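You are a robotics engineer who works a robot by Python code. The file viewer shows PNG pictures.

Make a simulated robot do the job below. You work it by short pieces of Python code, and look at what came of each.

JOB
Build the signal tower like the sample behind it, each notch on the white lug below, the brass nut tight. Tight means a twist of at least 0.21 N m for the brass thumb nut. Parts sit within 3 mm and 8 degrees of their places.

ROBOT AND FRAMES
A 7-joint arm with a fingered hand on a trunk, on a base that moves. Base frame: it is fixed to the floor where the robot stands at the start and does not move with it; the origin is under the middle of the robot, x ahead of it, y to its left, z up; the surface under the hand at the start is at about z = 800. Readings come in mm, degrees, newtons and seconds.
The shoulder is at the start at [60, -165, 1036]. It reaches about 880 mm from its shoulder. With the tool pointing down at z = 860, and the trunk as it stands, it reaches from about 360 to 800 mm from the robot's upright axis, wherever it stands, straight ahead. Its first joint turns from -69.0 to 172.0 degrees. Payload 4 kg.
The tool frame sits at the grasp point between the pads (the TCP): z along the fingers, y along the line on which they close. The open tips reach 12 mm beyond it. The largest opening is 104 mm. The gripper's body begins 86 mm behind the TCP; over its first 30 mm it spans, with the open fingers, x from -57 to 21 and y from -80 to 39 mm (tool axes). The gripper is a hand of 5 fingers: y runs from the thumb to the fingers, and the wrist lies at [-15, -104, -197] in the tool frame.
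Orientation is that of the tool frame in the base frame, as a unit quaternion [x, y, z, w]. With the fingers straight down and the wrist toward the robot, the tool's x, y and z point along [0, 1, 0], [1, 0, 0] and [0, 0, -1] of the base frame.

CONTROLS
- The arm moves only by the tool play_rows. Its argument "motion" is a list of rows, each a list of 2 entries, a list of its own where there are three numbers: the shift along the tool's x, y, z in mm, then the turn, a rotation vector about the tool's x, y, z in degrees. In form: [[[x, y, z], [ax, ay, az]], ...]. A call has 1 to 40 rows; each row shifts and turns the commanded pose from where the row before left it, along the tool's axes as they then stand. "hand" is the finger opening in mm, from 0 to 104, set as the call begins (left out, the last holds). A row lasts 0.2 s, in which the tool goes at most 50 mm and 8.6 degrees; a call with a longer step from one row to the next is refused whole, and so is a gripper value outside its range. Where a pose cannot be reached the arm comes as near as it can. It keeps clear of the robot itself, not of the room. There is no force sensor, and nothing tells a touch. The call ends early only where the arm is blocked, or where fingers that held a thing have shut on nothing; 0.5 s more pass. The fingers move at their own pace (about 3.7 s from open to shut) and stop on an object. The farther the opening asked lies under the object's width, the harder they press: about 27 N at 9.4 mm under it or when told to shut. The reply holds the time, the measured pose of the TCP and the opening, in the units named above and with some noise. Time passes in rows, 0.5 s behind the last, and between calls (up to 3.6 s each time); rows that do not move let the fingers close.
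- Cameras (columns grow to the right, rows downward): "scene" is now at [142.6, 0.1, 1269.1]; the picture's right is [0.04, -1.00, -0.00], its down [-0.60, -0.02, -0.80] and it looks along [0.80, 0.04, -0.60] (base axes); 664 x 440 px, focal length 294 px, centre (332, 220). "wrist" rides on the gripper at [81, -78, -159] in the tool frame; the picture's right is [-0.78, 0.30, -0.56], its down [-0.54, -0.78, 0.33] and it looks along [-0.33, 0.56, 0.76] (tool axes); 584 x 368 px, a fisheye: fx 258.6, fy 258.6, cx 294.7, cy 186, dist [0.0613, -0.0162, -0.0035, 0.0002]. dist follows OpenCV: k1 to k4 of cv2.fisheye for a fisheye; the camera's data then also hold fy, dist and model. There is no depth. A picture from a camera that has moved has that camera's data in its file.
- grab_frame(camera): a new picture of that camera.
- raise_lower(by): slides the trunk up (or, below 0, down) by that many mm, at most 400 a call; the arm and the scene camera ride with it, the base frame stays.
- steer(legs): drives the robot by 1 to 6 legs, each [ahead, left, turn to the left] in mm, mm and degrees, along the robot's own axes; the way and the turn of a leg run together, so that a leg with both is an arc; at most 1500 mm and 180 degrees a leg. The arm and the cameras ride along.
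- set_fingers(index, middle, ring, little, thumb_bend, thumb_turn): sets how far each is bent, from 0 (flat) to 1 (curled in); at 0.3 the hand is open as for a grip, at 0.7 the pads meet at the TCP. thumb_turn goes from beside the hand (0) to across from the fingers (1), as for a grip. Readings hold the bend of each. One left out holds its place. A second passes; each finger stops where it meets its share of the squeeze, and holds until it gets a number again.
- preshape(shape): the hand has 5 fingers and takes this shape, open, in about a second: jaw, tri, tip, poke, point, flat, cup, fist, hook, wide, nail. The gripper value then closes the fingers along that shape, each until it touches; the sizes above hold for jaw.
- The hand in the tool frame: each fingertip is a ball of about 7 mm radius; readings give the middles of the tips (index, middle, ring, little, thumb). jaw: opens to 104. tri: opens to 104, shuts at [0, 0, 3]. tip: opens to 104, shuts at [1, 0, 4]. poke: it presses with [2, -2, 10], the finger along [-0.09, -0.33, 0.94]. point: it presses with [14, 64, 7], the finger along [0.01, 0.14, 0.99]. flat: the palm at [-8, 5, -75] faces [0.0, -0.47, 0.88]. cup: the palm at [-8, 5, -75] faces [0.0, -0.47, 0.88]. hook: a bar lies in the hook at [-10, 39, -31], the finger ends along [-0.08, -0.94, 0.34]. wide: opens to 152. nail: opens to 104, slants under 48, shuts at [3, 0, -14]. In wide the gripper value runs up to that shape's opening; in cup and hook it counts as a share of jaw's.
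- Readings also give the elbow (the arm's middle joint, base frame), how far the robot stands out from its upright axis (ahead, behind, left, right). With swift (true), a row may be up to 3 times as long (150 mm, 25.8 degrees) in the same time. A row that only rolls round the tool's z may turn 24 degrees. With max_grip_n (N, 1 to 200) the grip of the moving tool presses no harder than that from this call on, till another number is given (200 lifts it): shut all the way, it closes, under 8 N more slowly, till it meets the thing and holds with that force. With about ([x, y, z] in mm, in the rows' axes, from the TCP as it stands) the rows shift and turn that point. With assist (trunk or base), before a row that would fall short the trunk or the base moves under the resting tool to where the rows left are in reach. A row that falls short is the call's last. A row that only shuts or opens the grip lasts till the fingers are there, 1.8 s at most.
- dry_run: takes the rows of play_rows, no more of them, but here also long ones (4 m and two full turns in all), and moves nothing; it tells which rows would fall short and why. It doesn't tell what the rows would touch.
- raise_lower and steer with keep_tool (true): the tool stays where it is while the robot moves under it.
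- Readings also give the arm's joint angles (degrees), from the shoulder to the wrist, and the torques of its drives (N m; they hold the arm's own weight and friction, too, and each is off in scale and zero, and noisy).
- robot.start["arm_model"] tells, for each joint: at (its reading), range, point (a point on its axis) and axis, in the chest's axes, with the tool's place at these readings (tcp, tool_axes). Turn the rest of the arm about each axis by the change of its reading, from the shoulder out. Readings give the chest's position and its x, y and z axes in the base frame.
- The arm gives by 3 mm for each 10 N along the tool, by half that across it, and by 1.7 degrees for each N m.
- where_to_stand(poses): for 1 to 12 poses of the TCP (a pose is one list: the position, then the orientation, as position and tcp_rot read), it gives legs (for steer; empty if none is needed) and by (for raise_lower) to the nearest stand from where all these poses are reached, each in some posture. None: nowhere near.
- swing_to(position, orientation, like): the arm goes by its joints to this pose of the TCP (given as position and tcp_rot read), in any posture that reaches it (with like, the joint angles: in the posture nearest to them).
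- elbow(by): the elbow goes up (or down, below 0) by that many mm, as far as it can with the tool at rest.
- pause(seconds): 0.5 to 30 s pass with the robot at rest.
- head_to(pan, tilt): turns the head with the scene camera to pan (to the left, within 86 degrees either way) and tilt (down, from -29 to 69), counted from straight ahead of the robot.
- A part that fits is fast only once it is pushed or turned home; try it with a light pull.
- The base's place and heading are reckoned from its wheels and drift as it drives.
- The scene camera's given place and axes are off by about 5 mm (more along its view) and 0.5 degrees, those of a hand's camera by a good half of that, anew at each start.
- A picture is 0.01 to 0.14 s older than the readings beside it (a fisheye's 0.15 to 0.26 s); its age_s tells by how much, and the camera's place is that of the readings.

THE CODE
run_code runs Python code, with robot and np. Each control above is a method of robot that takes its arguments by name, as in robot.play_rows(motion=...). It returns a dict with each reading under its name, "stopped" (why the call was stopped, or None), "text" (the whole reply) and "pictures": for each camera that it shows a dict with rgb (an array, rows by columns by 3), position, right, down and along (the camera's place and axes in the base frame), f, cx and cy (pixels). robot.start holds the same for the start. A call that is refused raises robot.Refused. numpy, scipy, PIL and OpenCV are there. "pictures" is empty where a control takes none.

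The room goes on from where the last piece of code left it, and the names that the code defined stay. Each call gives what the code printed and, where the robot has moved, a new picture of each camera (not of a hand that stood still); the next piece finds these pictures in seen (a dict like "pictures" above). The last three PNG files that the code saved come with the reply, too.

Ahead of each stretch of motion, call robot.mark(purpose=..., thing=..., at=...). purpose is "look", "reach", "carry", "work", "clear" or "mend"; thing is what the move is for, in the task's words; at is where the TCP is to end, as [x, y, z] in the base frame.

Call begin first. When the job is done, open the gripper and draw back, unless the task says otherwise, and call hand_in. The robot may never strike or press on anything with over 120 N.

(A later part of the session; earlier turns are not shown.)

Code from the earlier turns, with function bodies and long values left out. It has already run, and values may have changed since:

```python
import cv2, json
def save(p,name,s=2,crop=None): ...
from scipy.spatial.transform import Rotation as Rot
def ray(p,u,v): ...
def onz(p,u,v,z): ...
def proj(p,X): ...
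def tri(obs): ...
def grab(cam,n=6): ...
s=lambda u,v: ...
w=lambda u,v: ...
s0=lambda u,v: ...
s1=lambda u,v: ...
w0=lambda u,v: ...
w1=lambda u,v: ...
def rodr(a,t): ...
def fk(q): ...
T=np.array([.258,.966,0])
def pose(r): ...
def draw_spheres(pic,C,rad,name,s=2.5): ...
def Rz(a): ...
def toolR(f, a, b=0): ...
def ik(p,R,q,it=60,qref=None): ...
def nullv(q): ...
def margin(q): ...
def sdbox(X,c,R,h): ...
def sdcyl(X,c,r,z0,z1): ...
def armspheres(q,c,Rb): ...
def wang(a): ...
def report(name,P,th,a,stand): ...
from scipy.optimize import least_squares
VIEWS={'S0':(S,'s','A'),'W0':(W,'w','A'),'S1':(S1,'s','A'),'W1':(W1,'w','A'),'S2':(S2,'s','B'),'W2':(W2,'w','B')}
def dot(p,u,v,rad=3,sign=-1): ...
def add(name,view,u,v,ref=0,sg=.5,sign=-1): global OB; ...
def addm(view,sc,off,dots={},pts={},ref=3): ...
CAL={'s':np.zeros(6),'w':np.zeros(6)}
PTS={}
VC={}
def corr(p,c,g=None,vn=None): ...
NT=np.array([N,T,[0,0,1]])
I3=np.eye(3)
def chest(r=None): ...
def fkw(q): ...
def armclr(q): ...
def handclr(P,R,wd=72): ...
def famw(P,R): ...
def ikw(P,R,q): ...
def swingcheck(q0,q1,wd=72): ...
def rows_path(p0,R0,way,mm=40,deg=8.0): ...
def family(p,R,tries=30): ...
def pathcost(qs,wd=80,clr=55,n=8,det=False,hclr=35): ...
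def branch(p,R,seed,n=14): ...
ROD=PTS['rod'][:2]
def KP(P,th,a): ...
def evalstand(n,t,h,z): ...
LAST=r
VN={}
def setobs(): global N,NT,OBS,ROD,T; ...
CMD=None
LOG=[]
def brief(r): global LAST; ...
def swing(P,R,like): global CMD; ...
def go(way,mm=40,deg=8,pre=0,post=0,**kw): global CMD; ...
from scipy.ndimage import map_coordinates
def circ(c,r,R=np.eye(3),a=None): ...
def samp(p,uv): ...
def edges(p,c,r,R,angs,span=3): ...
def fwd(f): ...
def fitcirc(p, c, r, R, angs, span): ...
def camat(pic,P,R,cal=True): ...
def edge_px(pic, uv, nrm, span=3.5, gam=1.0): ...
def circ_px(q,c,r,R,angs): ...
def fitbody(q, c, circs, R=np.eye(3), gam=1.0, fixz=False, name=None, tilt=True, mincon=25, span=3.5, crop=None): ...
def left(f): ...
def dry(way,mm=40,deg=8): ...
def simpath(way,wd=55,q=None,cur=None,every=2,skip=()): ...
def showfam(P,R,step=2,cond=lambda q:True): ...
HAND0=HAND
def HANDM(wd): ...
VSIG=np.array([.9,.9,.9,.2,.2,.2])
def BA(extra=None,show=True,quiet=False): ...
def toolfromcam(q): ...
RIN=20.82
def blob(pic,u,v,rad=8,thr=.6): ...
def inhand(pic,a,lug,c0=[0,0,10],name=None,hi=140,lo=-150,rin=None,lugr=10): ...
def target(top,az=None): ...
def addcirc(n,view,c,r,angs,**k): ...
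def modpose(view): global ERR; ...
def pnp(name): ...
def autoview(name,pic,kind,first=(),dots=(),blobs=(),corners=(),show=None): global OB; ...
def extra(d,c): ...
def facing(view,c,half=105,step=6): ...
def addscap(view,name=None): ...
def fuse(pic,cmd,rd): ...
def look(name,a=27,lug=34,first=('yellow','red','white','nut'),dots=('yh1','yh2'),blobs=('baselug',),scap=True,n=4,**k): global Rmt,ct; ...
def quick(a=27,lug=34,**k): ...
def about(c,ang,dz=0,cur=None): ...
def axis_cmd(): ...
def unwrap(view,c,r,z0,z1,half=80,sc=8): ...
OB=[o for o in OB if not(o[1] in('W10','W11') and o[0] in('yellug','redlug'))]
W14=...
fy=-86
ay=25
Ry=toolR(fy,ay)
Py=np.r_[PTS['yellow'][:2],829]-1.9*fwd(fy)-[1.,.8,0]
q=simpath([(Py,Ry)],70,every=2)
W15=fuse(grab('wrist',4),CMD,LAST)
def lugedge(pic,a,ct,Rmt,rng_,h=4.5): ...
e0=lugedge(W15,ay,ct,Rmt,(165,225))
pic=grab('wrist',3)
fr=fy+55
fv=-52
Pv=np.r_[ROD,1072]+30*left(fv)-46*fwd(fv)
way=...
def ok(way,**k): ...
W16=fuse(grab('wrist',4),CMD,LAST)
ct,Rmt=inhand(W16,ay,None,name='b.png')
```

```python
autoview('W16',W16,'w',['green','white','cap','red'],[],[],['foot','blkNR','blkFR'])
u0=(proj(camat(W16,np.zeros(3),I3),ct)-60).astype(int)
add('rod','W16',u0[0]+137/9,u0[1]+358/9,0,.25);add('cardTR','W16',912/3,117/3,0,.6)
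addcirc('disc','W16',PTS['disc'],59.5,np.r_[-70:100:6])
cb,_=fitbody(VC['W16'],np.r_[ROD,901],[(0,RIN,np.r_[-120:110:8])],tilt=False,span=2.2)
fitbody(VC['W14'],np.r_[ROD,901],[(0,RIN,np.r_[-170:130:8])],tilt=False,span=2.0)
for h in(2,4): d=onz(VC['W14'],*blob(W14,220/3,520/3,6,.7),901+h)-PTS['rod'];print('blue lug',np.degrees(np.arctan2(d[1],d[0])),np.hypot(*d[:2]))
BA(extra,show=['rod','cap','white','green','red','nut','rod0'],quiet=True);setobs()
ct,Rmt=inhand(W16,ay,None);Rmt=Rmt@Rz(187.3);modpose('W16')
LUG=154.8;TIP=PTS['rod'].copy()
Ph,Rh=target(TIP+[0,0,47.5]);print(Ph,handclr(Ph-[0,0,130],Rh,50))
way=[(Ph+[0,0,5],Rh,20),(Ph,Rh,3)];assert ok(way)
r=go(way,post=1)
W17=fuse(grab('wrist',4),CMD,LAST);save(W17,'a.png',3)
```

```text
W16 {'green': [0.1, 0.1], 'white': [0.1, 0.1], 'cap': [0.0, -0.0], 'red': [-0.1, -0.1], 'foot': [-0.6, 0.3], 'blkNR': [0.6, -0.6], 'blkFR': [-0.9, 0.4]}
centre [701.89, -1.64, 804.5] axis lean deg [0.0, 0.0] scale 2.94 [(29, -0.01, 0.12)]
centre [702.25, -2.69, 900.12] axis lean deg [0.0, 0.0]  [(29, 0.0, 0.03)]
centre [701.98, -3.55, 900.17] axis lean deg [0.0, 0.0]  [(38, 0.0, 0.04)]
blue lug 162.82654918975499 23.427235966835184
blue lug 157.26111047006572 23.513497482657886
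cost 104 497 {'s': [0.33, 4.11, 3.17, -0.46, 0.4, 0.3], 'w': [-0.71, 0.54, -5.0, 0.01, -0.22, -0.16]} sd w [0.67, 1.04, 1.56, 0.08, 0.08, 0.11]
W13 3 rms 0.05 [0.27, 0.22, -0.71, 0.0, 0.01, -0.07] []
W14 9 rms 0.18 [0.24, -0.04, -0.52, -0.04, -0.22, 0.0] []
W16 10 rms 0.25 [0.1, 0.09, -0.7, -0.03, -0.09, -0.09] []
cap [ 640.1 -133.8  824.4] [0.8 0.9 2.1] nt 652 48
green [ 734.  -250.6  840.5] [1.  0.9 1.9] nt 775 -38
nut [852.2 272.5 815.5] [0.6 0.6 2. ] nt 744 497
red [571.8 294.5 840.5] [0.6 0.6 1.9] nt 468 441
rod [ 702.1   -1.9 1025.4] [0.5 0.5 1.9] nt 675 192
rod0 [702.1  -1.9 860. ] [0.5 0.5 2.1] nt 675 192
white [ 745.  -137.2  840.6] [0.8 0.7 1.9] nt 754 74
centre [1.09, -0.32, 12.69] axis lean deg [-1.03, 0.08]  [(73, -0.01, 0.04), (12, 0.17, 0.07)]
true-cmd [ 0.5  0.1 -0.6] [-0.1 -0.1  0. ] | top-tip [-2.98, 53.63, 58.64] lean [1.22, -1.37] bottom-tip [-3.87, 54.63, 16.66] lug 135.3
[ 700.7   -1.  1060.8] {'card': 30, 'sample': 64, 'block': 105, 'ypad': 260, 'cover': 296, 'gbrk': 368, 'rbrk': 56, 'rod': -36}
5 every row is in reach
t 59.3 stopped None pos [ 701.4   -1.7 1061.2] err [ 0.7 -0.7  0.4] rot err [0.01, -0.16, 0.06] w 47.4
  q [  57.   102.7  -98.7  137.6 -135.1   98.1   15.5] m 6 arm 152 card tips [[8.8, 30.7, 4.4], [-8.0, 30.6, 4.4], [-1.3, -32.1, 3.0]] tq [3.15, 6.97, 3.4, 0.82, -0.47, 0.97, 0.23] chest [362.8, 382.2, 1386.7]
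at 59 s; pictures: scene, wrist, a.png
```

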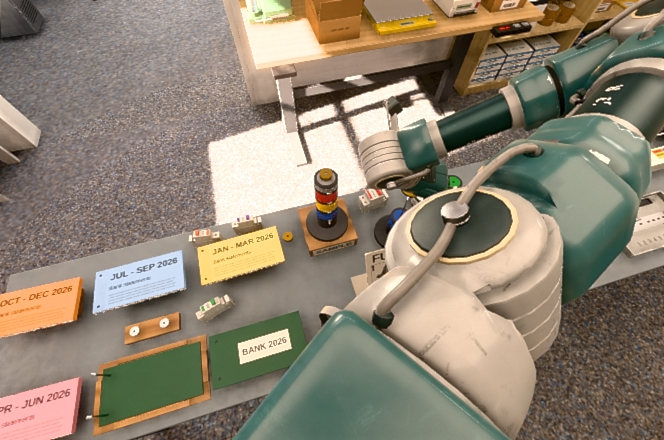

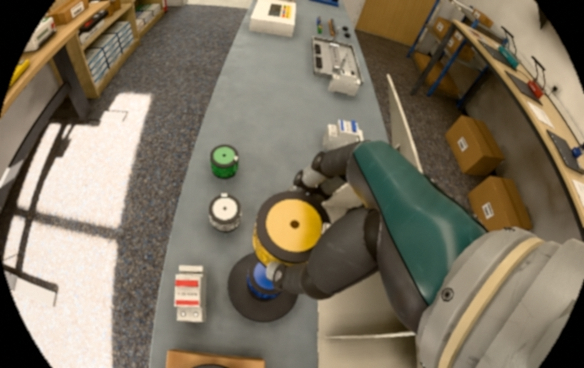

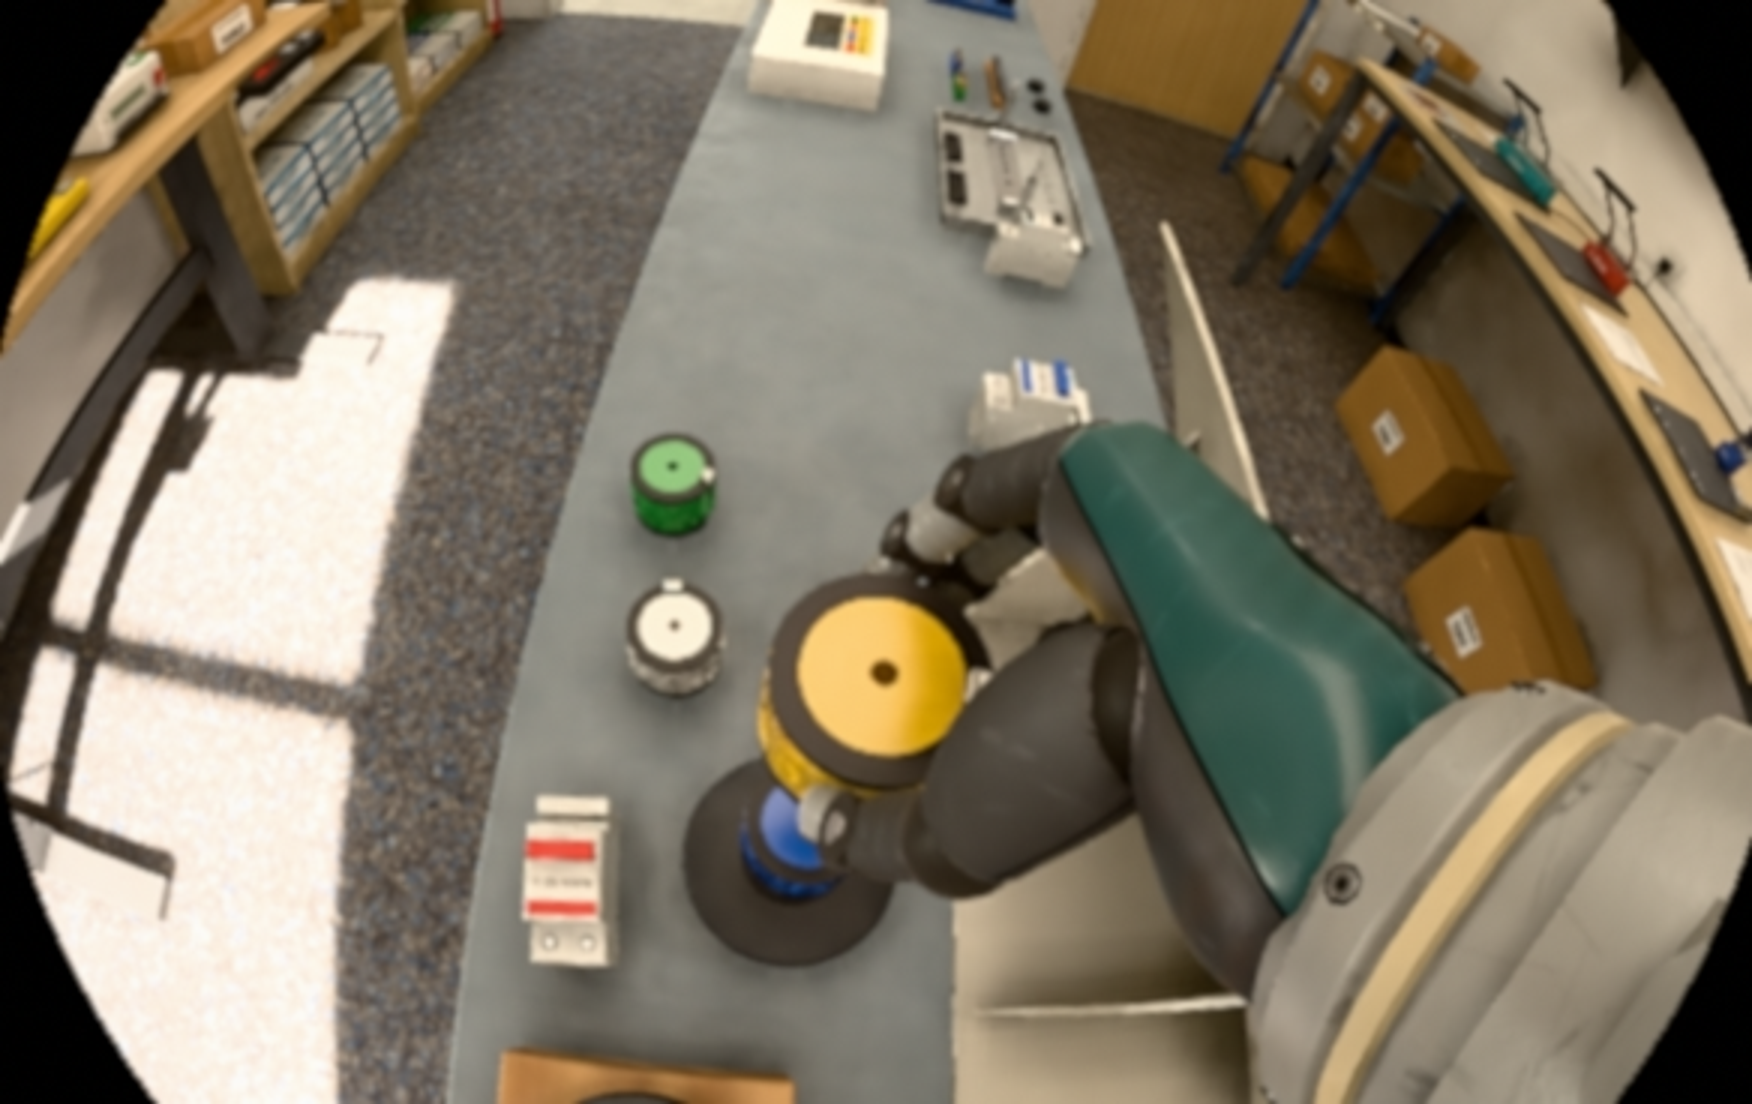

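```python
MASK=np.zeros((368,584),np.uint8);cv2.circle(MASK,(295,186),292,255,-1);MASK[:9]=0;MASK[-9:]=0
cv2.fillPoly(MASK,[np.array([[243,215],[275,180],[310,142],[355,130],[392,132],[500,215],[584,220],[584,368],[410,368],[365,300],[325,310],[258,296],[243,255]])],0)
def rays(p,uv): return np.array([ray(p,*x)[1] for x in uv])
def matchviews(qa,qb,mask=MASK):
    ga=cv2.cvtColor(qa['rgb'],cv2.COLOR_RGB2GRAY).astype(np.float32);gb=cv2.cvtColor(qb['rgb'],cv2.COLOR_RGB2GRAY).astype(np.float32)
    F=cv2.goodFeaturesToTrack(ga,220,.008,9,mask=mask,blockSize=5)[:,0]+.5;out=[];h=6;yy,xx=np.mgrid[-h:h+1,-h:h+1];off=np.c_[xx.ravel(),yy.ravel()].astype(float);wv=np.exp(-(off**2).sum(1)/40)
    def nz(v): v=v-(v*wv).sum(-1,keepdims=True)/wv.sum();v=v*np.sqrt(wv);return v/np.maximum(np.linalg.norm(v,axis=-1,keepdims=True),1e-6)
    sm=lambda g,uv:map_coordinates(g,[uv[...,1]-.5,uv[...,0]-.5],order=1,mode='nearest')
    for f in F:
        A=nz(sm(ga,f+off));d=rays(qa,[f,f+[1,0],f+[0,1]]);cands=[]
        for D in 1/np.linspace(1/5000,1/200,70):
            X=qa['position']+d*D
            if d[0,2]<-.45: X=qa['position']+d*(D*d[0,2]/d[:,2])[:,None]
            u=proj(qb,X);cands.append((u[0],np.array([u[1]-u[0],u[2]-u[0]])))
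        U=np.array([c[0]+off@c[1] for c in cands]);sc=nz(sm(gb,U))@A;i=sc.argmax()
        if sc[i]<.7: continue
        o=least_squares(lambda x:nz(sm(gb,U[i]+x))-A,[0.01,0.01],diff_step=None,x_scale=1,max_nfev=20);u=cands[i][0]+o.x
        if o.cost<.03 and 0<u[0]<583 and 0<u[1]<367 and mask[int(u[1]),int(u[0])]: out.append((*f,*u))
    return np.array(out)
def relpose(name,ref):
    M=matchviews(VC[ref],VC[name]);pic,kind,_=VIEWS[name];qa=VC[ref];da=rays(qa,M[:,:2]);q0=corr(pic,CAL[kind]);db0=rays(q0,M[:,2:])
    O=[o for o in OB if o[1]==name and o[0] in PTS];X=[]
    for o in O:
        x=PTS[o[0]];oa=[k for k in OB if k[:2]==(o[0],ref)]
        if oa: c,d=ray(qa,*oa[0][2:4]);x=x+.7*(c+d*((x-c)@d)-x)
        X.append(x)
    X=np.array(X);uv=np.array([o[2:5] for o in O])
    def f(x):
        q=corr(pic,CAL[kind],None,x);db=db0@Rot.from_rotvec(np.radians(x[3:])).as_matrix().T;n=np.cross(q['position']-qa['position'],da);n/=np.linalg.norm(n,axis=1)[:,None]
        return np.r_[(n*db).sum(1)*260/.25,((proj(q,X)-uv[:,:2])/uv[:,2:]*1.6).ravel(),x/VSIG]
    o=least_squares(f,VN[name],loss='cauchy',f_scale=1.5);x=o.x;VN[name]=x;VC[name]=corr(pic,CAL[kind],None,x)
    print('matches',len(M),'med',round(float(np.median(np.abs(o.fun[:len(M)])))*.25,2),'lm',(o.fun[len(M):-6]).round(1),'x',x.round(2).tolist(),'sd',np.sqrt(np.diag(np.linalg.inv(o.jac.T@o.jac))).round(2).tolist())
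autoview('W17',W17,'w',['green','white'],[],[],['blkNR','blkFR']);add('cardTR','W17',1165/3,226/3,0,.6)
addcirc('disc','W17',PTS['disc'],59.5,np.r_[-50:120:6]);pnp('W17')
ct,Rmt=inhand(W17,ay,None);Rmt=Rmt@Rz(187.3);modpose('W17')
relpose('W17','W16');cw,Rw=modpose('W17');print(lugedge(W17,ay,ct,Rmt,(165,225)))
autoview('W15',W15,'w',['yellow'],[],[],['foot','blkNR','blkNL']);c_,R_=inhand(W15,ay,None);Pt,Rt=toolfromcam(VC['W15']);print('yellow top by size',Pt+Rt@c_)
```

```text
W17 {'green': [-0.1, 0.0], 'white': [0.0, -0.0], 'blkNR': [0.5, 0.3], 'blkFR': [0.0, 0.2]}
centre [701.73, -1.61, 805.81] axis lean deg [0.0, 0.0] scale 1.29 [(29, -0.02, 0.12)]
centre [1.13, -0.39, 12.59] axis lean deg [-0.66, 0.14]  [(73, -0.0, 0.05), (12, 0.15, 0.07)]
true-cmd [0.3 0.2 0. ] [ 0.1 -0.   0.2] | top-tip [-0.21, -0.04, 48.0] lean [0.4, -0.38] bottom-tip [-0.5, 0.24, 6.0] lug 155.0
matches 95 med 0.01 lm [-0.4 -0.3 -0.3 -0.3  0.3  0.9  0.6  0.6  0.3  0.6  0.7  0. ] x [-0.09, 0.15, 0.33, 0.09, 0.06, 0.17] sd [0.17, 0.17, 0.3, 0.02, 0.01, 0.02]
true-cmd [0.2 0.2 0.1] [ 0.1 -0.   0.2] | top-tip [-0.28, -0.03, 48.06] lean [0.39, -0.38] bottom-tip [-0.56, 0.25, 6.06] lug 155.0
(np.float64(190.5), np.float64(199.0))
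W15 {'yellow': [0.0, 0.0], 'foot': [-0.5, -0.4], 'blkNR': [-0.5, -0.8], 'blkNL': [1.3, 1.0]}
centre [2.74, 1.1, 9.13] axis lean deg [0.23, 0.09]  [(73, -0.0, 0.06), (12, 0.16, 0.08)]
yellow top by size [670.  252.7 840.6]
at 59 s; pictures: none, as the robot has not moved
```

```python
Ph,Rh=target(TIP+[0,0,45]);ct0=ct.copy();Rm0=Rmt.copy()
r=go([(Ph,Rh,3),(Ph-[0,0,8],Rh,2)])
def shifted(a,**k):
    c1,R1=inhand(grab('wrist',2),a,None,**k);d=np.linalg.norm(c1-ct0);t=np.degrees(np.arccos(np.clip(R1[:,2]@Rm0[:,2],-1,1)));print('shift %.2f tilt %.2f'%(d,t));return d>1.0 or t>1.5
tq0=LOG[-2][1]['joint torques']
if not shifted(ay) and abs(r['joint torques'][5]-tq0[5])<.4:
    r=go([(Ph-[0,0,14],Rh,3),(Ph-[0,0,60],Rh,9)])
pic=fuse(grab('wrist',3),CMD,LAST);autoview('W18',pic,'w',['green','white']);addcirc('disc','W18',PTS['disc'],59.5,np.r_[-50:120:6]);pnp('W18');save(pic,'a.png',3)
ct,Rmt=inhand(pic,ay,None,name='b.png');print(lugedge(pic,ay,ct,Rmt,(165,225)));Rmt=Rmt@Rz(187.3);modpose('W18')
```

```text
t 60.9 stopped None pos [ 701.2   -1.4 1049.5] err [ 0.1 -0.4 -0.2] rot err [0.17, -0.06, 0.32] w 47.4
  q [  55.9  101.  -100.   136.4 -136.6   97.1   17.5] m 7 arm 141 card tips [[8.8, 30.7, 4.4], [-8.0, 30.6, 4.4], [0.5, -33.4, 3.0]] tq [3.17, 7.78, 3.54, 1.15, -0.41, 0.96, 0.16] chest [362.5, 382.1, 1386.7]
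centre [1.08, 0.06, 13.03] axis lean deg [-0.98, 0.39]  [(73, -0.0, 0.09), (12, 0.1, 0.1)]
shift 0.63 tilt 0.40
t 63.0 stopped None pos [700.6  -0.2 997.5] err [-0.5  0.8 -0.2] rot err [0.16, -0.08, 0.29] w 47.1
  q [  51.4   94.  -104.   130.1 -140.4   92.5   23.4] m 13 arm 98 card tips [[8.8, 30.7, 4.4], [-9.1, 30.9, 3.9], [0.5, -33.4, 3.0]] tq [4.34, 8.39, 3.31, 1.51, -0.43, 0.85, 0.14] chest [362.6, 382.1, 1386.7]
W18 {'green': [-0.1, 0.1], 'white': [0.0, -0.1]}
centre [701.86, -1.63, 805.81] axis lean deg [0.0, 0.0] scale 1.52 [(29, 0.02, 0.2)]
centre [1.31, 0.05, 12.55] axis lean deg [-0.35, 0.69]  [(73, 0.0, 0.06), (12, 0.7, 0.19)]
(np.float64(190.75), np.float64(198.75))
true-cmd [-0.   0.2 -0.6] [ 0.2 -0.1  0.2] | top-tip [0.13, 0.24, -15.74] lean [0.51, 0.24] bottom-tip [-0.24, 0.07, -57.74] lug 154.8
at 63 s; pictures: scene, wrist, a.png, b.png
```

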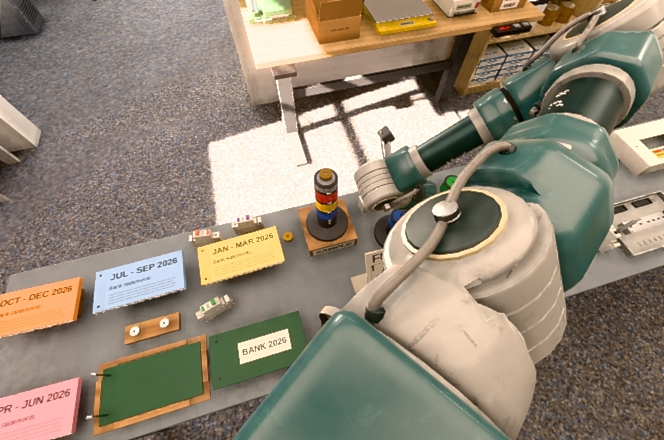

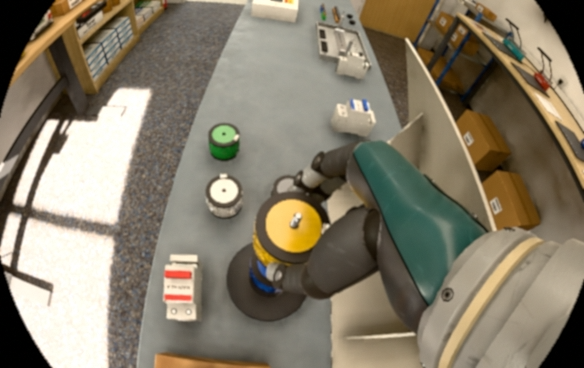

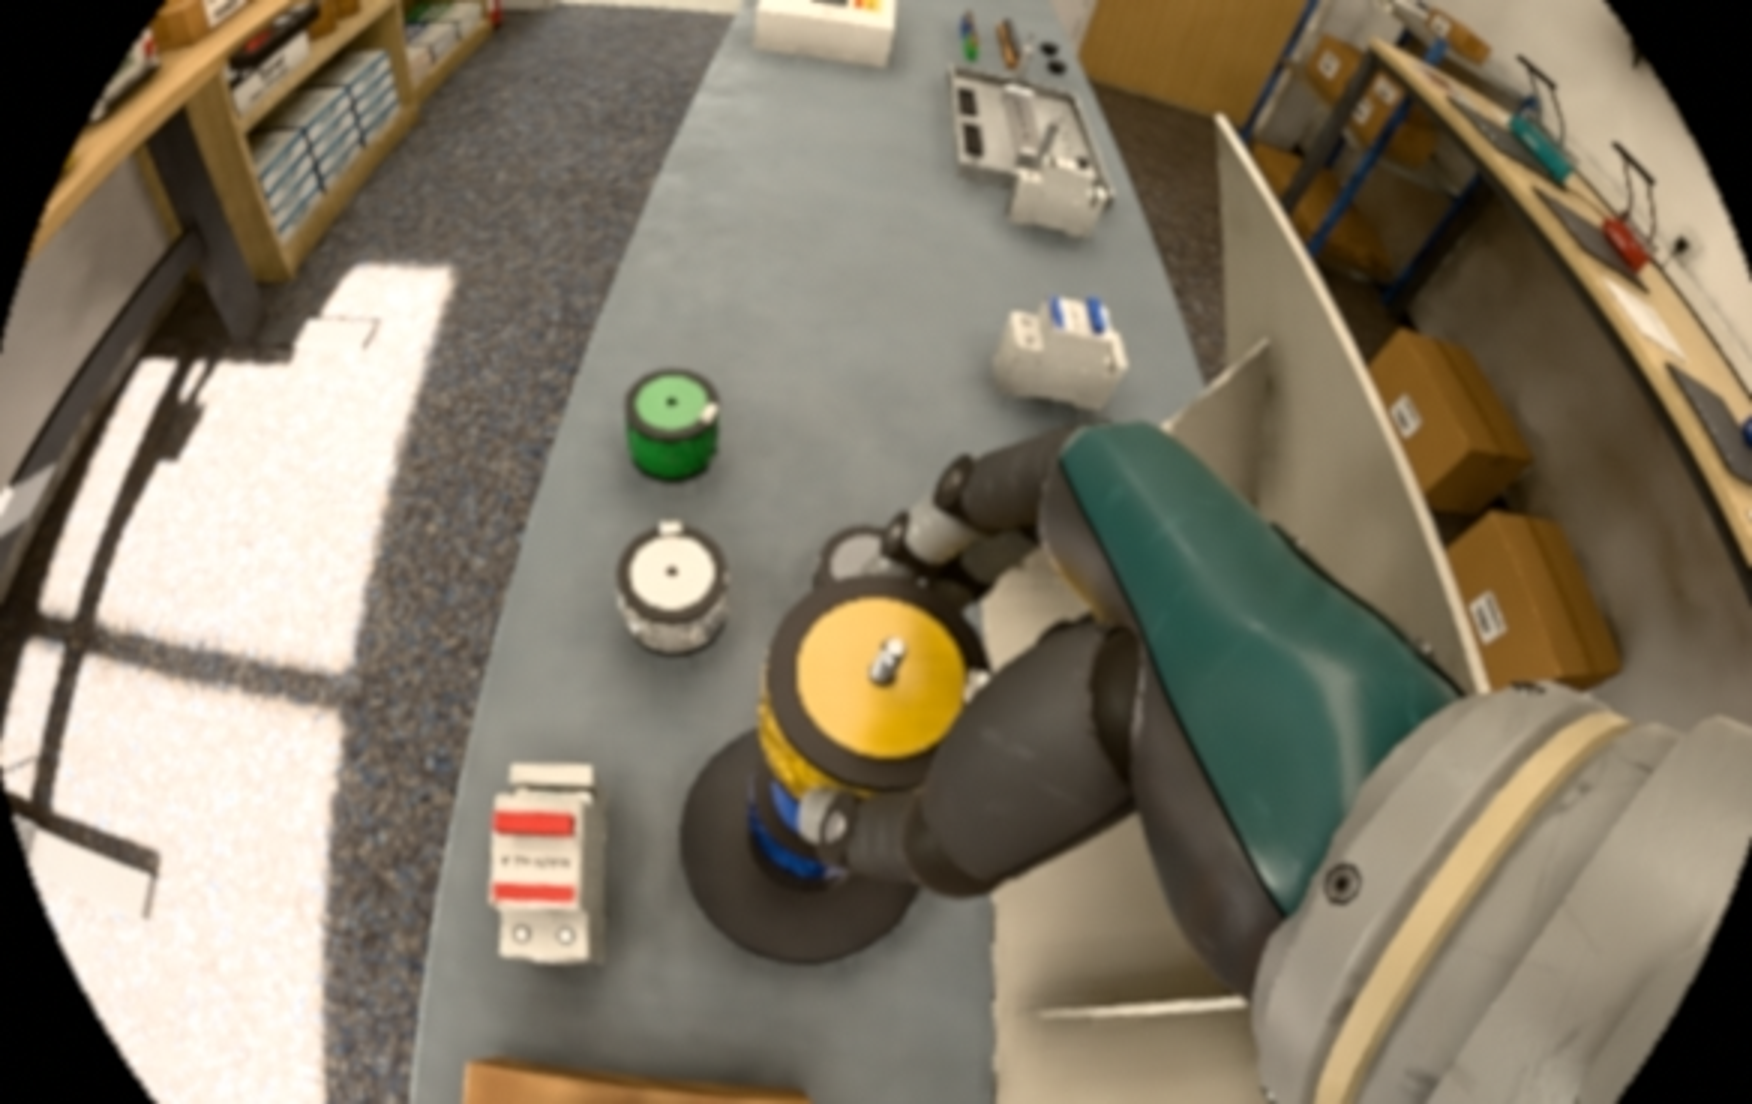

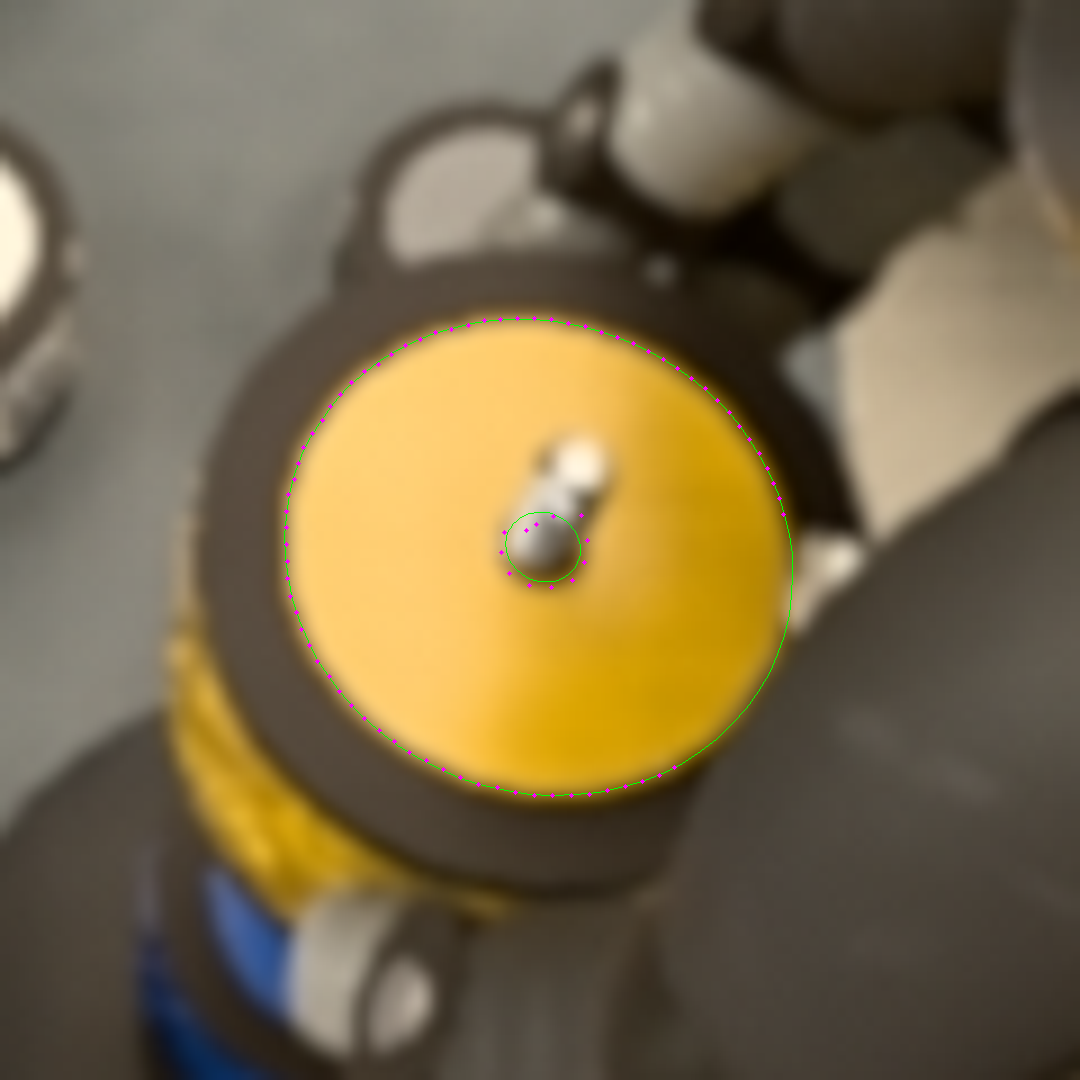

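```python
P=CMD[0].copy()
r=go([(P-[0,0,58],Rh,12),(P-[0,0,67.5],Rh,2.5)])
def look2(name,a,dang,first=('green','white'),lugaz=None,**k):
    global ct,Rmt
    pic=fuse(grab('wrist',3),CMD,LAST);autoview(name,pic,'w',first)
    if dang is not None: addcirc('disc',name,PTS['disc'],60,dang)
    pnp(name);save(pic,'a.png',3);ct,Rmt=inhand(pic,a,lugaz,name='b.png',**k);return pic
pic=look2('W19',ay,np.r_[-50:120:6]);print(lugedge(pic,ay,ct,Rmt,(165,225)));Rmt=Rmt@Rz(187.3);relpose('W19','W17');print(modpose('W19')[0])
```

```text
t 65.0 stopped None pos [701.   -0.6 930.4] err [-0.1  0.4  0.2] rot err [0.3, -0.1, 0.24] w 47.1
  q [  45.9   84.6 -107.1  120.2 -143.4   86.6   29.6] m 20 arm 46 card tips [[8.8, 30.7, 4.4], [-9.1, 30.9, 3.9], [0.5, -33.4, 3.0]] tq [4.94, 8.84, 2.16, 1.25, -0.36, 0.39, 0.13] chest [362.6, 382.1, 1386.8]
W19 {'green': [-0.1, -0.0], 'white': [0.1, 0.1]}
centre [701.82, -2.07, 805.81] axis lean deg [0.0, 0.0] scale 0.53 [(29, -0.0, 0.11)]
centre [1.29, -0.14, 12.73] axis lean deg [-0.43, 0.5]  [(73, -0.01, 0.05), (12, 0.69, 0.07)]
(np.float64(191.25), np.float64(199.25))
matches 54 med 0.01 lm [-0.7 -0.3  0.3 -0.   0.1  0.4] x [0.01, 0.62, 0.32, 0.03, 0.02, 0.1] sd [0.23, 0.24, 0.29, 0.04, 0.05, 0.02]
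true-cmd [0.  0.6 0.1] [ 0.2 -0.   0.2] | top-tip [0.09, 0.57, -82.32] lean [0.38, 0.11] bottom-tip [-0.19, 0.49, -124.32] lug 154.8
[702.2  -1.3 943.1]
at 65 s; pictures: scene, wrist, a.png, b.png
```

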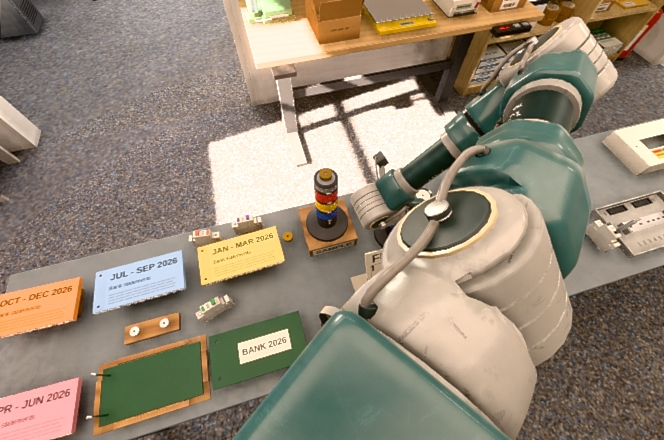

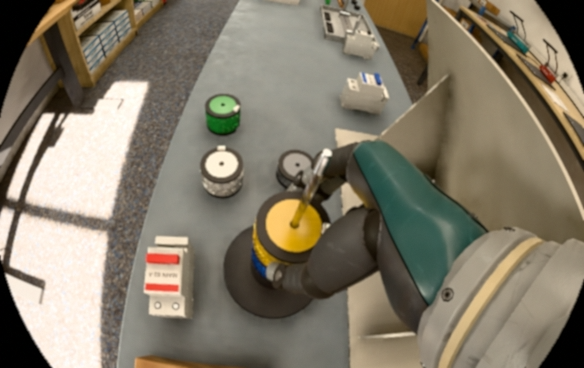

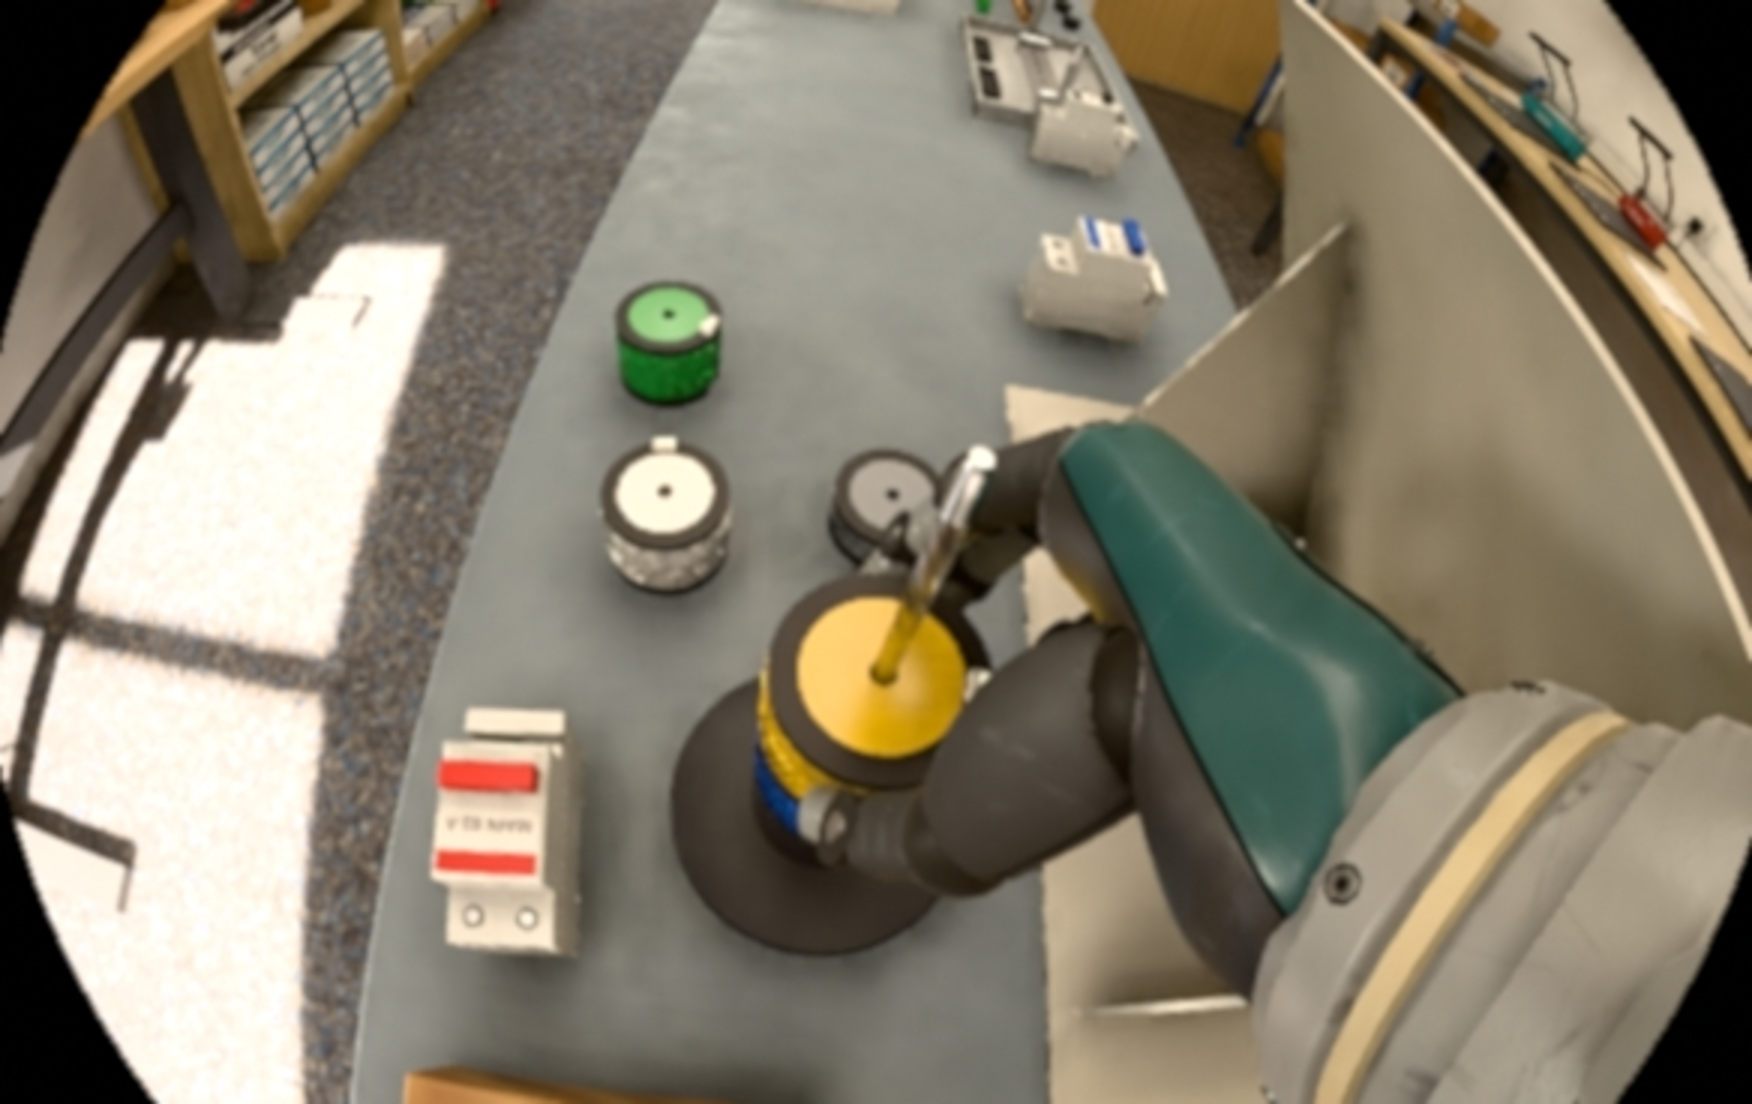

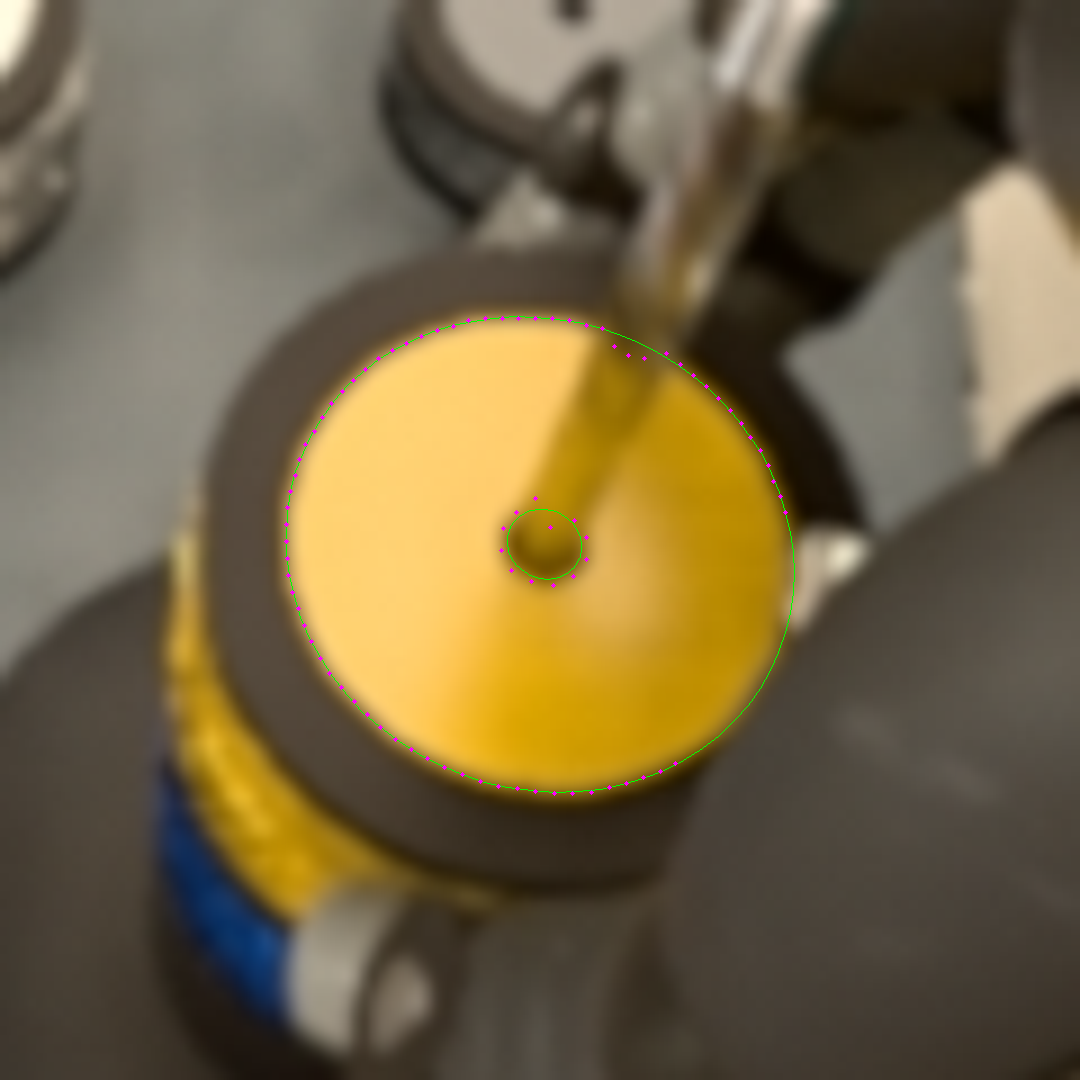

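```python
HAND=HAND0
Pr_=np.r_[PTS['red'][:2],828]
for a,f in((12,-70),(12,-59),(20,-70),(20,-85)):
    print(a,f,handclr(Pr_,toolR(f,a),70),handclr(np.r_[ROD,972],toolR(f+150,a),70))
ar=14;fp=-66;Rp=toolR(fp,ar);f0=-32
out=[(CMD[0]+[0,0,30]-2*fwd(f0),CMD[1],15),(CMD[0]+[0,0,120],toolR(f0-8,20),40),(NT.T@[645,300,1095],toolR(-58,ar)),(NT.T@[590,430,1095],Rp),(NT.T@[500,470,1010],Rp),(Pr_+[0,0,90]+8*T,Rp),(Pr_,Rp)]
q=simpath(out,70,every=3)
HAND=HANDM
back=[(Pr_+[0,0,80]+8*T,Rp),(NT.T@[520,480,1010],Rp),(NT.T@[620,440,1100],toolR(-55,ar)),(NT.T@[700,310,1135],toolR(-20,ar)),(NT.T@[750,230,1115],toolR(35,ar)),(NT.T@[730,175,1080],toolR(fp+150,ar)),(np.r_[ROD,1060],toolR(fp+150,ar)),(np.r_[ROD,972],toolR(fp+150,ar))]
print();simpath(back,50,q=q,cur=(Pr_,Rp),every=3,skip=('rod',))
def drylong(way):
    rows=[];cur=CMD
    for wv in way: rows+=rows_path(*cur,[wv[:2]],300,40);cur=(np.array(wv[0],float),wv[1])
    print(len(rows),robot.dry_run(motion=rows)['text'].split('\n')[0])
drylong(out+back)
```

```text
12 -70 {'card': 37, 'sample': 139, 'block': 156, 'ypad': 141, 'cover': 27, 'gbrk': 140, 'rbrk': 273, 'rod': 258} {'card': 49, 'sample': 138, 'block': 157, 'ypad': 318, 'cover': 357, 'gbrk': 478, 'rbrk': 88, 'rod': 20}
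12 -59 {'card': 30, 'sample': 149, 'block': 162, 'ypad': 146, 'cover': 28, 'gbrk': 141, 'rbrk': 287, 'rod': 276} {'card': 58, 'sample': 131, 'block': 152, 'ypad': 311, 'cover': 364, 'gbrk': 470, 'rbrk': 88, 'rod': 20}
20 -70 {'card': 42, 'sample': 161, 'block': 156, 'ypad': 143, 'cover': 21, 'gbrk': 124, 'rbrk': 297, 'rod': 283} {'card': 45, 'sample': 138, 'block': 158, 'ypad': 318, 'cover': 356, 'gbrk': 478, 'rbrk': 87, 'rod': 23}
20 -85 {'card': 51, 'sample': 147, 'block': 150, 'ypad': 128, 'cover': 16, 'gbrk': 126, 'rbrk': 281, 'rod': 261} {'card': 33, 'sample': 149, 'block': 163, 'ypad': 324, 'cover': 347, 'gbrk': 471, 'rbrk': 88, 'rod': 23}
[673. 194. 945.] [  47.   86. -106.  122. -142.   88.   28.] m 21 rod 18 arm 57 card
[672. 194. 960.] [  48.   88. -106.  124. -142.   89.   27.] m 19 rod 23 arm 67 card
[ 673.  194. 1005.] [  52.   95. -101.  129. -134.   93.   22.] m 15 rod 26 arm 112 card
[ 674.  194. 1050.] [  57.  100.  -96.  132. -125.   98.   17.] m 12 rod 35 arm 157 card
[ 659.  247. 1073.] [  62.   93.  -91.  133. -110.  108.   27.] m 7 rod 46 arm 163 sample
[ 645.  300. 1095.] [ 66.  85. -87. 131. -94. 113.  40.] m 1 sample 47 arm 176 sample
[ 618.  365. 1095.] [ 66.  73. -86. 131. -86. 114.  58.] m 1 card 36 arm 181 sample
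[ 590.  430. 1095.] [ 67.  60. -85. 129. -79. 112.  73.] m 2 card 42 arm 182 sample
[ 545.  450. 1052.] [ 61.  53. -89. 129. -85. 107.  80.] m 8 card 47 arm 152 sample
[ 500.  470. 1010.] [ 56.  45. -93. 127. -91. 102.  86.] m 12 card 71 arm 119 sample
[484. 460. 964.] [ 51.  44. -97. 124. -98.  98.  85.] m 16 card 59 arm 100 sample
[468. 450. 918.] [  46.   42. -100.  120. -105.   94.   83.] m 21 card 47 arm 71 card
[468. 446. 873.] [  43.   41. -102.  113. -108.   90.   79.] m 25 card 42 arm 49 card
[468. 442. 828.] [  40.   38. -104.  105. -111.   86.   75.] m 29 cover 27 arm 28 card

[468. 446. 868.] [  43.   40. -102.  112. -109.   90.   79.] m 25 cover 35 arm 47 card
[468. 450. 908.] [  46.   42. -101.  118. -105.   93.   83.] m 21 card 52 arm 66 card
[494. 465. 959.] [ 51.  44. -97. 122. -98.  98.  83.] m 16 card 67 arm 97 sample
[ 520.  480. 1010.] [ 57.  45. -92. 124. -90. 103.  83.] m 11 card 83 arm 120 sample
[ 570.  460. 1055.] [ 64.  52. -89. 126. -86. 110.  74.] m 4 card 61 arm 154 sample
[ 620.  440. 1100.] [ 70.  58. -87. 126. -83. 117.  62.] m -2 sample 70 arm 186 sample
[ 660.  375. 1118.] [ 72.  71. -88. 133. -96. 122.  35.] m -6 sample 26 arm 203 sample
[ 700.  310. 1135.] [  74.   88.  -89.  138. -114.  118.    2.] m -2 sample 39 arm 216 sample
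[ 725.  270. 1125.] [  71.  105.  -92.  141. -136.   95.  -33.] m 2 sample 58 arm 219 card
[ 750.  230. 1115.] [  67.  121.  -95.  135. -145.   59.  -63.] m 8 sample 92 arm 213 card
[ 740.  203. 1098.] [  59.  128.  -99.  127. -145.   26.  -86.] m 16 sample 116 arm 200 card
[ 730.  175. 1080.] [  38.  126.  -95.  114. -144.   -9. -101.] m 20 sample 143 arm 195 card
[ 703.  184. 1070.] [  46.  127. -102.  119. -145.   -5. -105.] m 19 card 116 arm 178 card
[ 675.  193. 1060.] [  54.  130. -109.  123. -146.   -2. -108.] m 16 card 88 arm 163 card
[ 675.  193. 1016.] [  66.  127. -121.  119. -149.    1. -111.] m 15 card 77 arm 119 card
[675. 193. 972.] [  79.  125. -133.  114. -152.    2. -113.] m 12 card 52 arm 75 card
17 would fall short: row 12, 13, 14, 15, 16, 17 (row 12: joint 3, 6 at its end (1 is at the shoulder); short by 50.0 mm and 28.0 degrees; another posture of the arm reaches the last pose; with assist the robot looks for a place from which the rows are in reach)
at 65 s; pictures: scene, wrist
```

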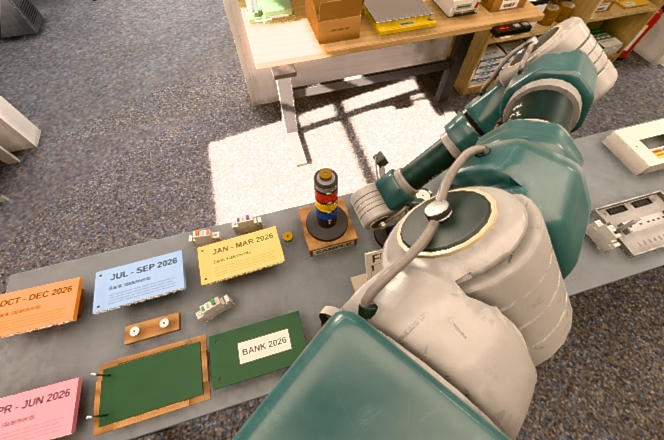

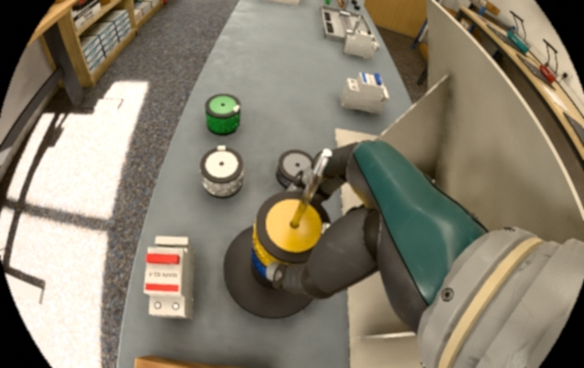

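```python
HAND=HAND0
for a,f in((18,-50),(18,-42),(24,-45)):
    print(a,f,handclr(Pr_,toolR(f,a),68),handclr(np.r_[ROD,972],toolR(f+150,a),70))
ar=20;fp=-46;Rp=toolR(fp,ar)
out=[(CMD[0]+[0,0,30]-2*fwd(f0),CMD[1],15),(CMD[0]+[0,0,120],toolR(f0-8,20),40),(NT.T@[650,300,1100],toolR(-55,15)),(NT.T@[600,430,1100],toolR(-58,15)),(NT.T@[510,475,1010],toolR(-52,18)),(Pr_+[0,0,100]+10*T,Rp),(Pr_,Rp)]
q=simpath(out,70,every=3)
HAND=HANDM
Pv=np.r_[ROD,1080]-55*left(fp+150)-25*fwd(fp+150)
back=[(Pr_+[0,0,80]+8*T,Rp),(NT.T@[520,480,1010],toolR(-65,17)),(NT.T@[600,430,1120],toolR(-105,15)),(NT.T@[660,330,1130],toolR(-165,17)),(NT.T@[705,270,1110],toolR(-220,ar)),(Pv,toolR(fp+150,ar)),(np.r_[ROD,1060],toolR(fp+150,ar)),(np.r_[ROD,972],toolR(fp+150,ar))]
print();simpath(back,50,q=q,cur=(Pr_,Rp),every=3,skip=('rod',))
drylong(out+back);ok(out)
```

```text
18 -50 {'card': 29, 'sample': 179, 'block': 168, 'ypad': 153, 'cover': 25, 'gbrk': 142, 'rbrk': 318, 'rod': 294} {'card': 65, 'sample': 126, 'block': 150, 'ypad': 306, 'cover': 361, 'gbrk': 464, 'rbrk': 88, 'rod': 22}
18 -42 {'card': 26, 'sample': 191, 'block': 173, 'ypad': 157, 'cover': 22, 'gbrk': 152, 'rbrk': 315, 'rod': 289} {'card': 76, 'sample': 122, 'block': 147, 'ypad': 302, 'cover': 356, 'gbrk': 459, 'rbrk': 89, 'rod': 22}
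24 -45 {'card': 28, 'sample': 206, 'block': 171, 'ypad': 156, 'cover': 23, 'gbrk': 147, 'rbrk': 317, 'rod': 291} {'card': 72, 'sample': 124, 'block': 149, 'ypad': 303, 'cover': 358, 'gbrk': 461, 'rbrk': 88, 'rod': 24}
[673. 194. 945.] [  47.   86. -106.  122. -142.   88.   28.] m 21 rod 18 arm 57 card
[672. 194. 960.] [  48.   88. -106.  124. -142.   89.   27.] m 19 rod 23 arm 67 card
[ 673.  194. 1005.] [  52.   95. -101.  129. -134.   93.   22.] m 15 rod 26 arm 112 card
[ 674.  194. 1050.] [  57.  100.  -96.  132. -125.   98.   17.] m 12 rod 35 arm 157 card
[ 662.  247. 1075.] [  62.   93.  -91.  133. -111.  108.   26.] m 6 rod 47 arm 165 sample
[ 650.  300. 1100.] [ 66.  85. -87. 132. -96. 115.  39.] m 0 sample 46 arm 180 sample
[ 625.  365. 1100.] [ 67.  72. -86. 132. -88. 117.  54.] m -1 card 47 arm 187 sample
[ 600.  430. 1100.] [ 67.  59. -85. 130. -82. 117.  68.] m -1 card 49 arm 184 sample
[ 555.  453. 1055.] [ 62.  49. -90. 130. -89. 113.  76.] m 1 card 44 arm 148 sample
[ 510.  475. 1010.] [ 56.  39. -95. 127. -95. 111.  83.] m 3 card 67 arm 104 sample
[489. 463. 969.] [  52.   36. -101.  125. -103.  109.   82.] m 5 card 54 arm 83 sample
[468. 452. 928.] [  47.   33. -106.  121. -111.  107.   82.] m 8 card 41 arm 66 sample
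[468. 447. 878.] [  44.   32. -109.  113. -116.  102.   77.] m 13 card 33 arm 50 card
[468. 442. 828.] [  41.   30. -111.  105. -119.   96.   73.] m 18 cover 23 arm 29 card

[468. 446. 868.] [  43.   32. -109.  112. -117.  101.   76.] m 14 cover 35 arm 46 card
[468. 450. 908.] [  46.   33. -107.  118. -113.  105.   80.] m 10 card 46 arm 63 card
[494. 465. 959.] [  51.   38.  -99.  122. -102.  106.   83.] m 9 card 64 arm 87 sample
[ 520.  480. 1010.] [ 56.  43. -91. 123. -91. 107.  86.] m 8 card 82 arm 112 sample
[ 560.  455. 1065.] [ 59.  57. -82. 125. -78. 104.  90.] m 11 card 61 arm 153 sample
[ 600.  430. 1120.] [ 63.  70. -75. 122. -66. 102.  93.] m 12 card 66 arm 192 sample
[ 630.  380. 1125.] [ 61.  86. -74. 116. -59.  92.  97.] m 23 sample 54 arm 195 sample
[ 660.  330. 1130.] [ 59. 100. -76. 110. -51.  81. 101.] m 33 sample 44 arm 222 sample
[ 683.  300. 1120.] [ 57. 108. -82. 106. -42.  67. 107.] m 37 sample 43 arm 247 rod
[ 705.  270. 1110.] [ 57. 115. -89. 105. -34.  52. 115.] m 32 sample 56 arm 241 rod
[ 720.  235. 1095.] [ 58. 118. -96. 104. -28.  42. 118.] m 28 sample 82 arm 221 card
[ 735.  199. 1080.] [  60.  121. -102.  104.  -23.   31.  122.] m 25 sample 118 arm 198 card
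[ 705.  196. 1070.] [  62.  124. -106.  107.  -22.   29.  119.] m 22 card 122 arm 178 card
[ 675.  193. 1060.] [  65.  128. -111.  110.  -22.   28.  115.] m 19 card 92 arm 159 card
[ 675.  193. 1016.] [  72.  124. -121.  106.  -21.   26.  110.] m 23 card 88 arm 120 card
[675. 193. 972.] [  81.  120. -132.  101.  -19.   24.  105.] m 14 card 70 arm 81 card
18 every row is in reach
23 every row is in reach
at 65 s; pictures: scene, wrist
```

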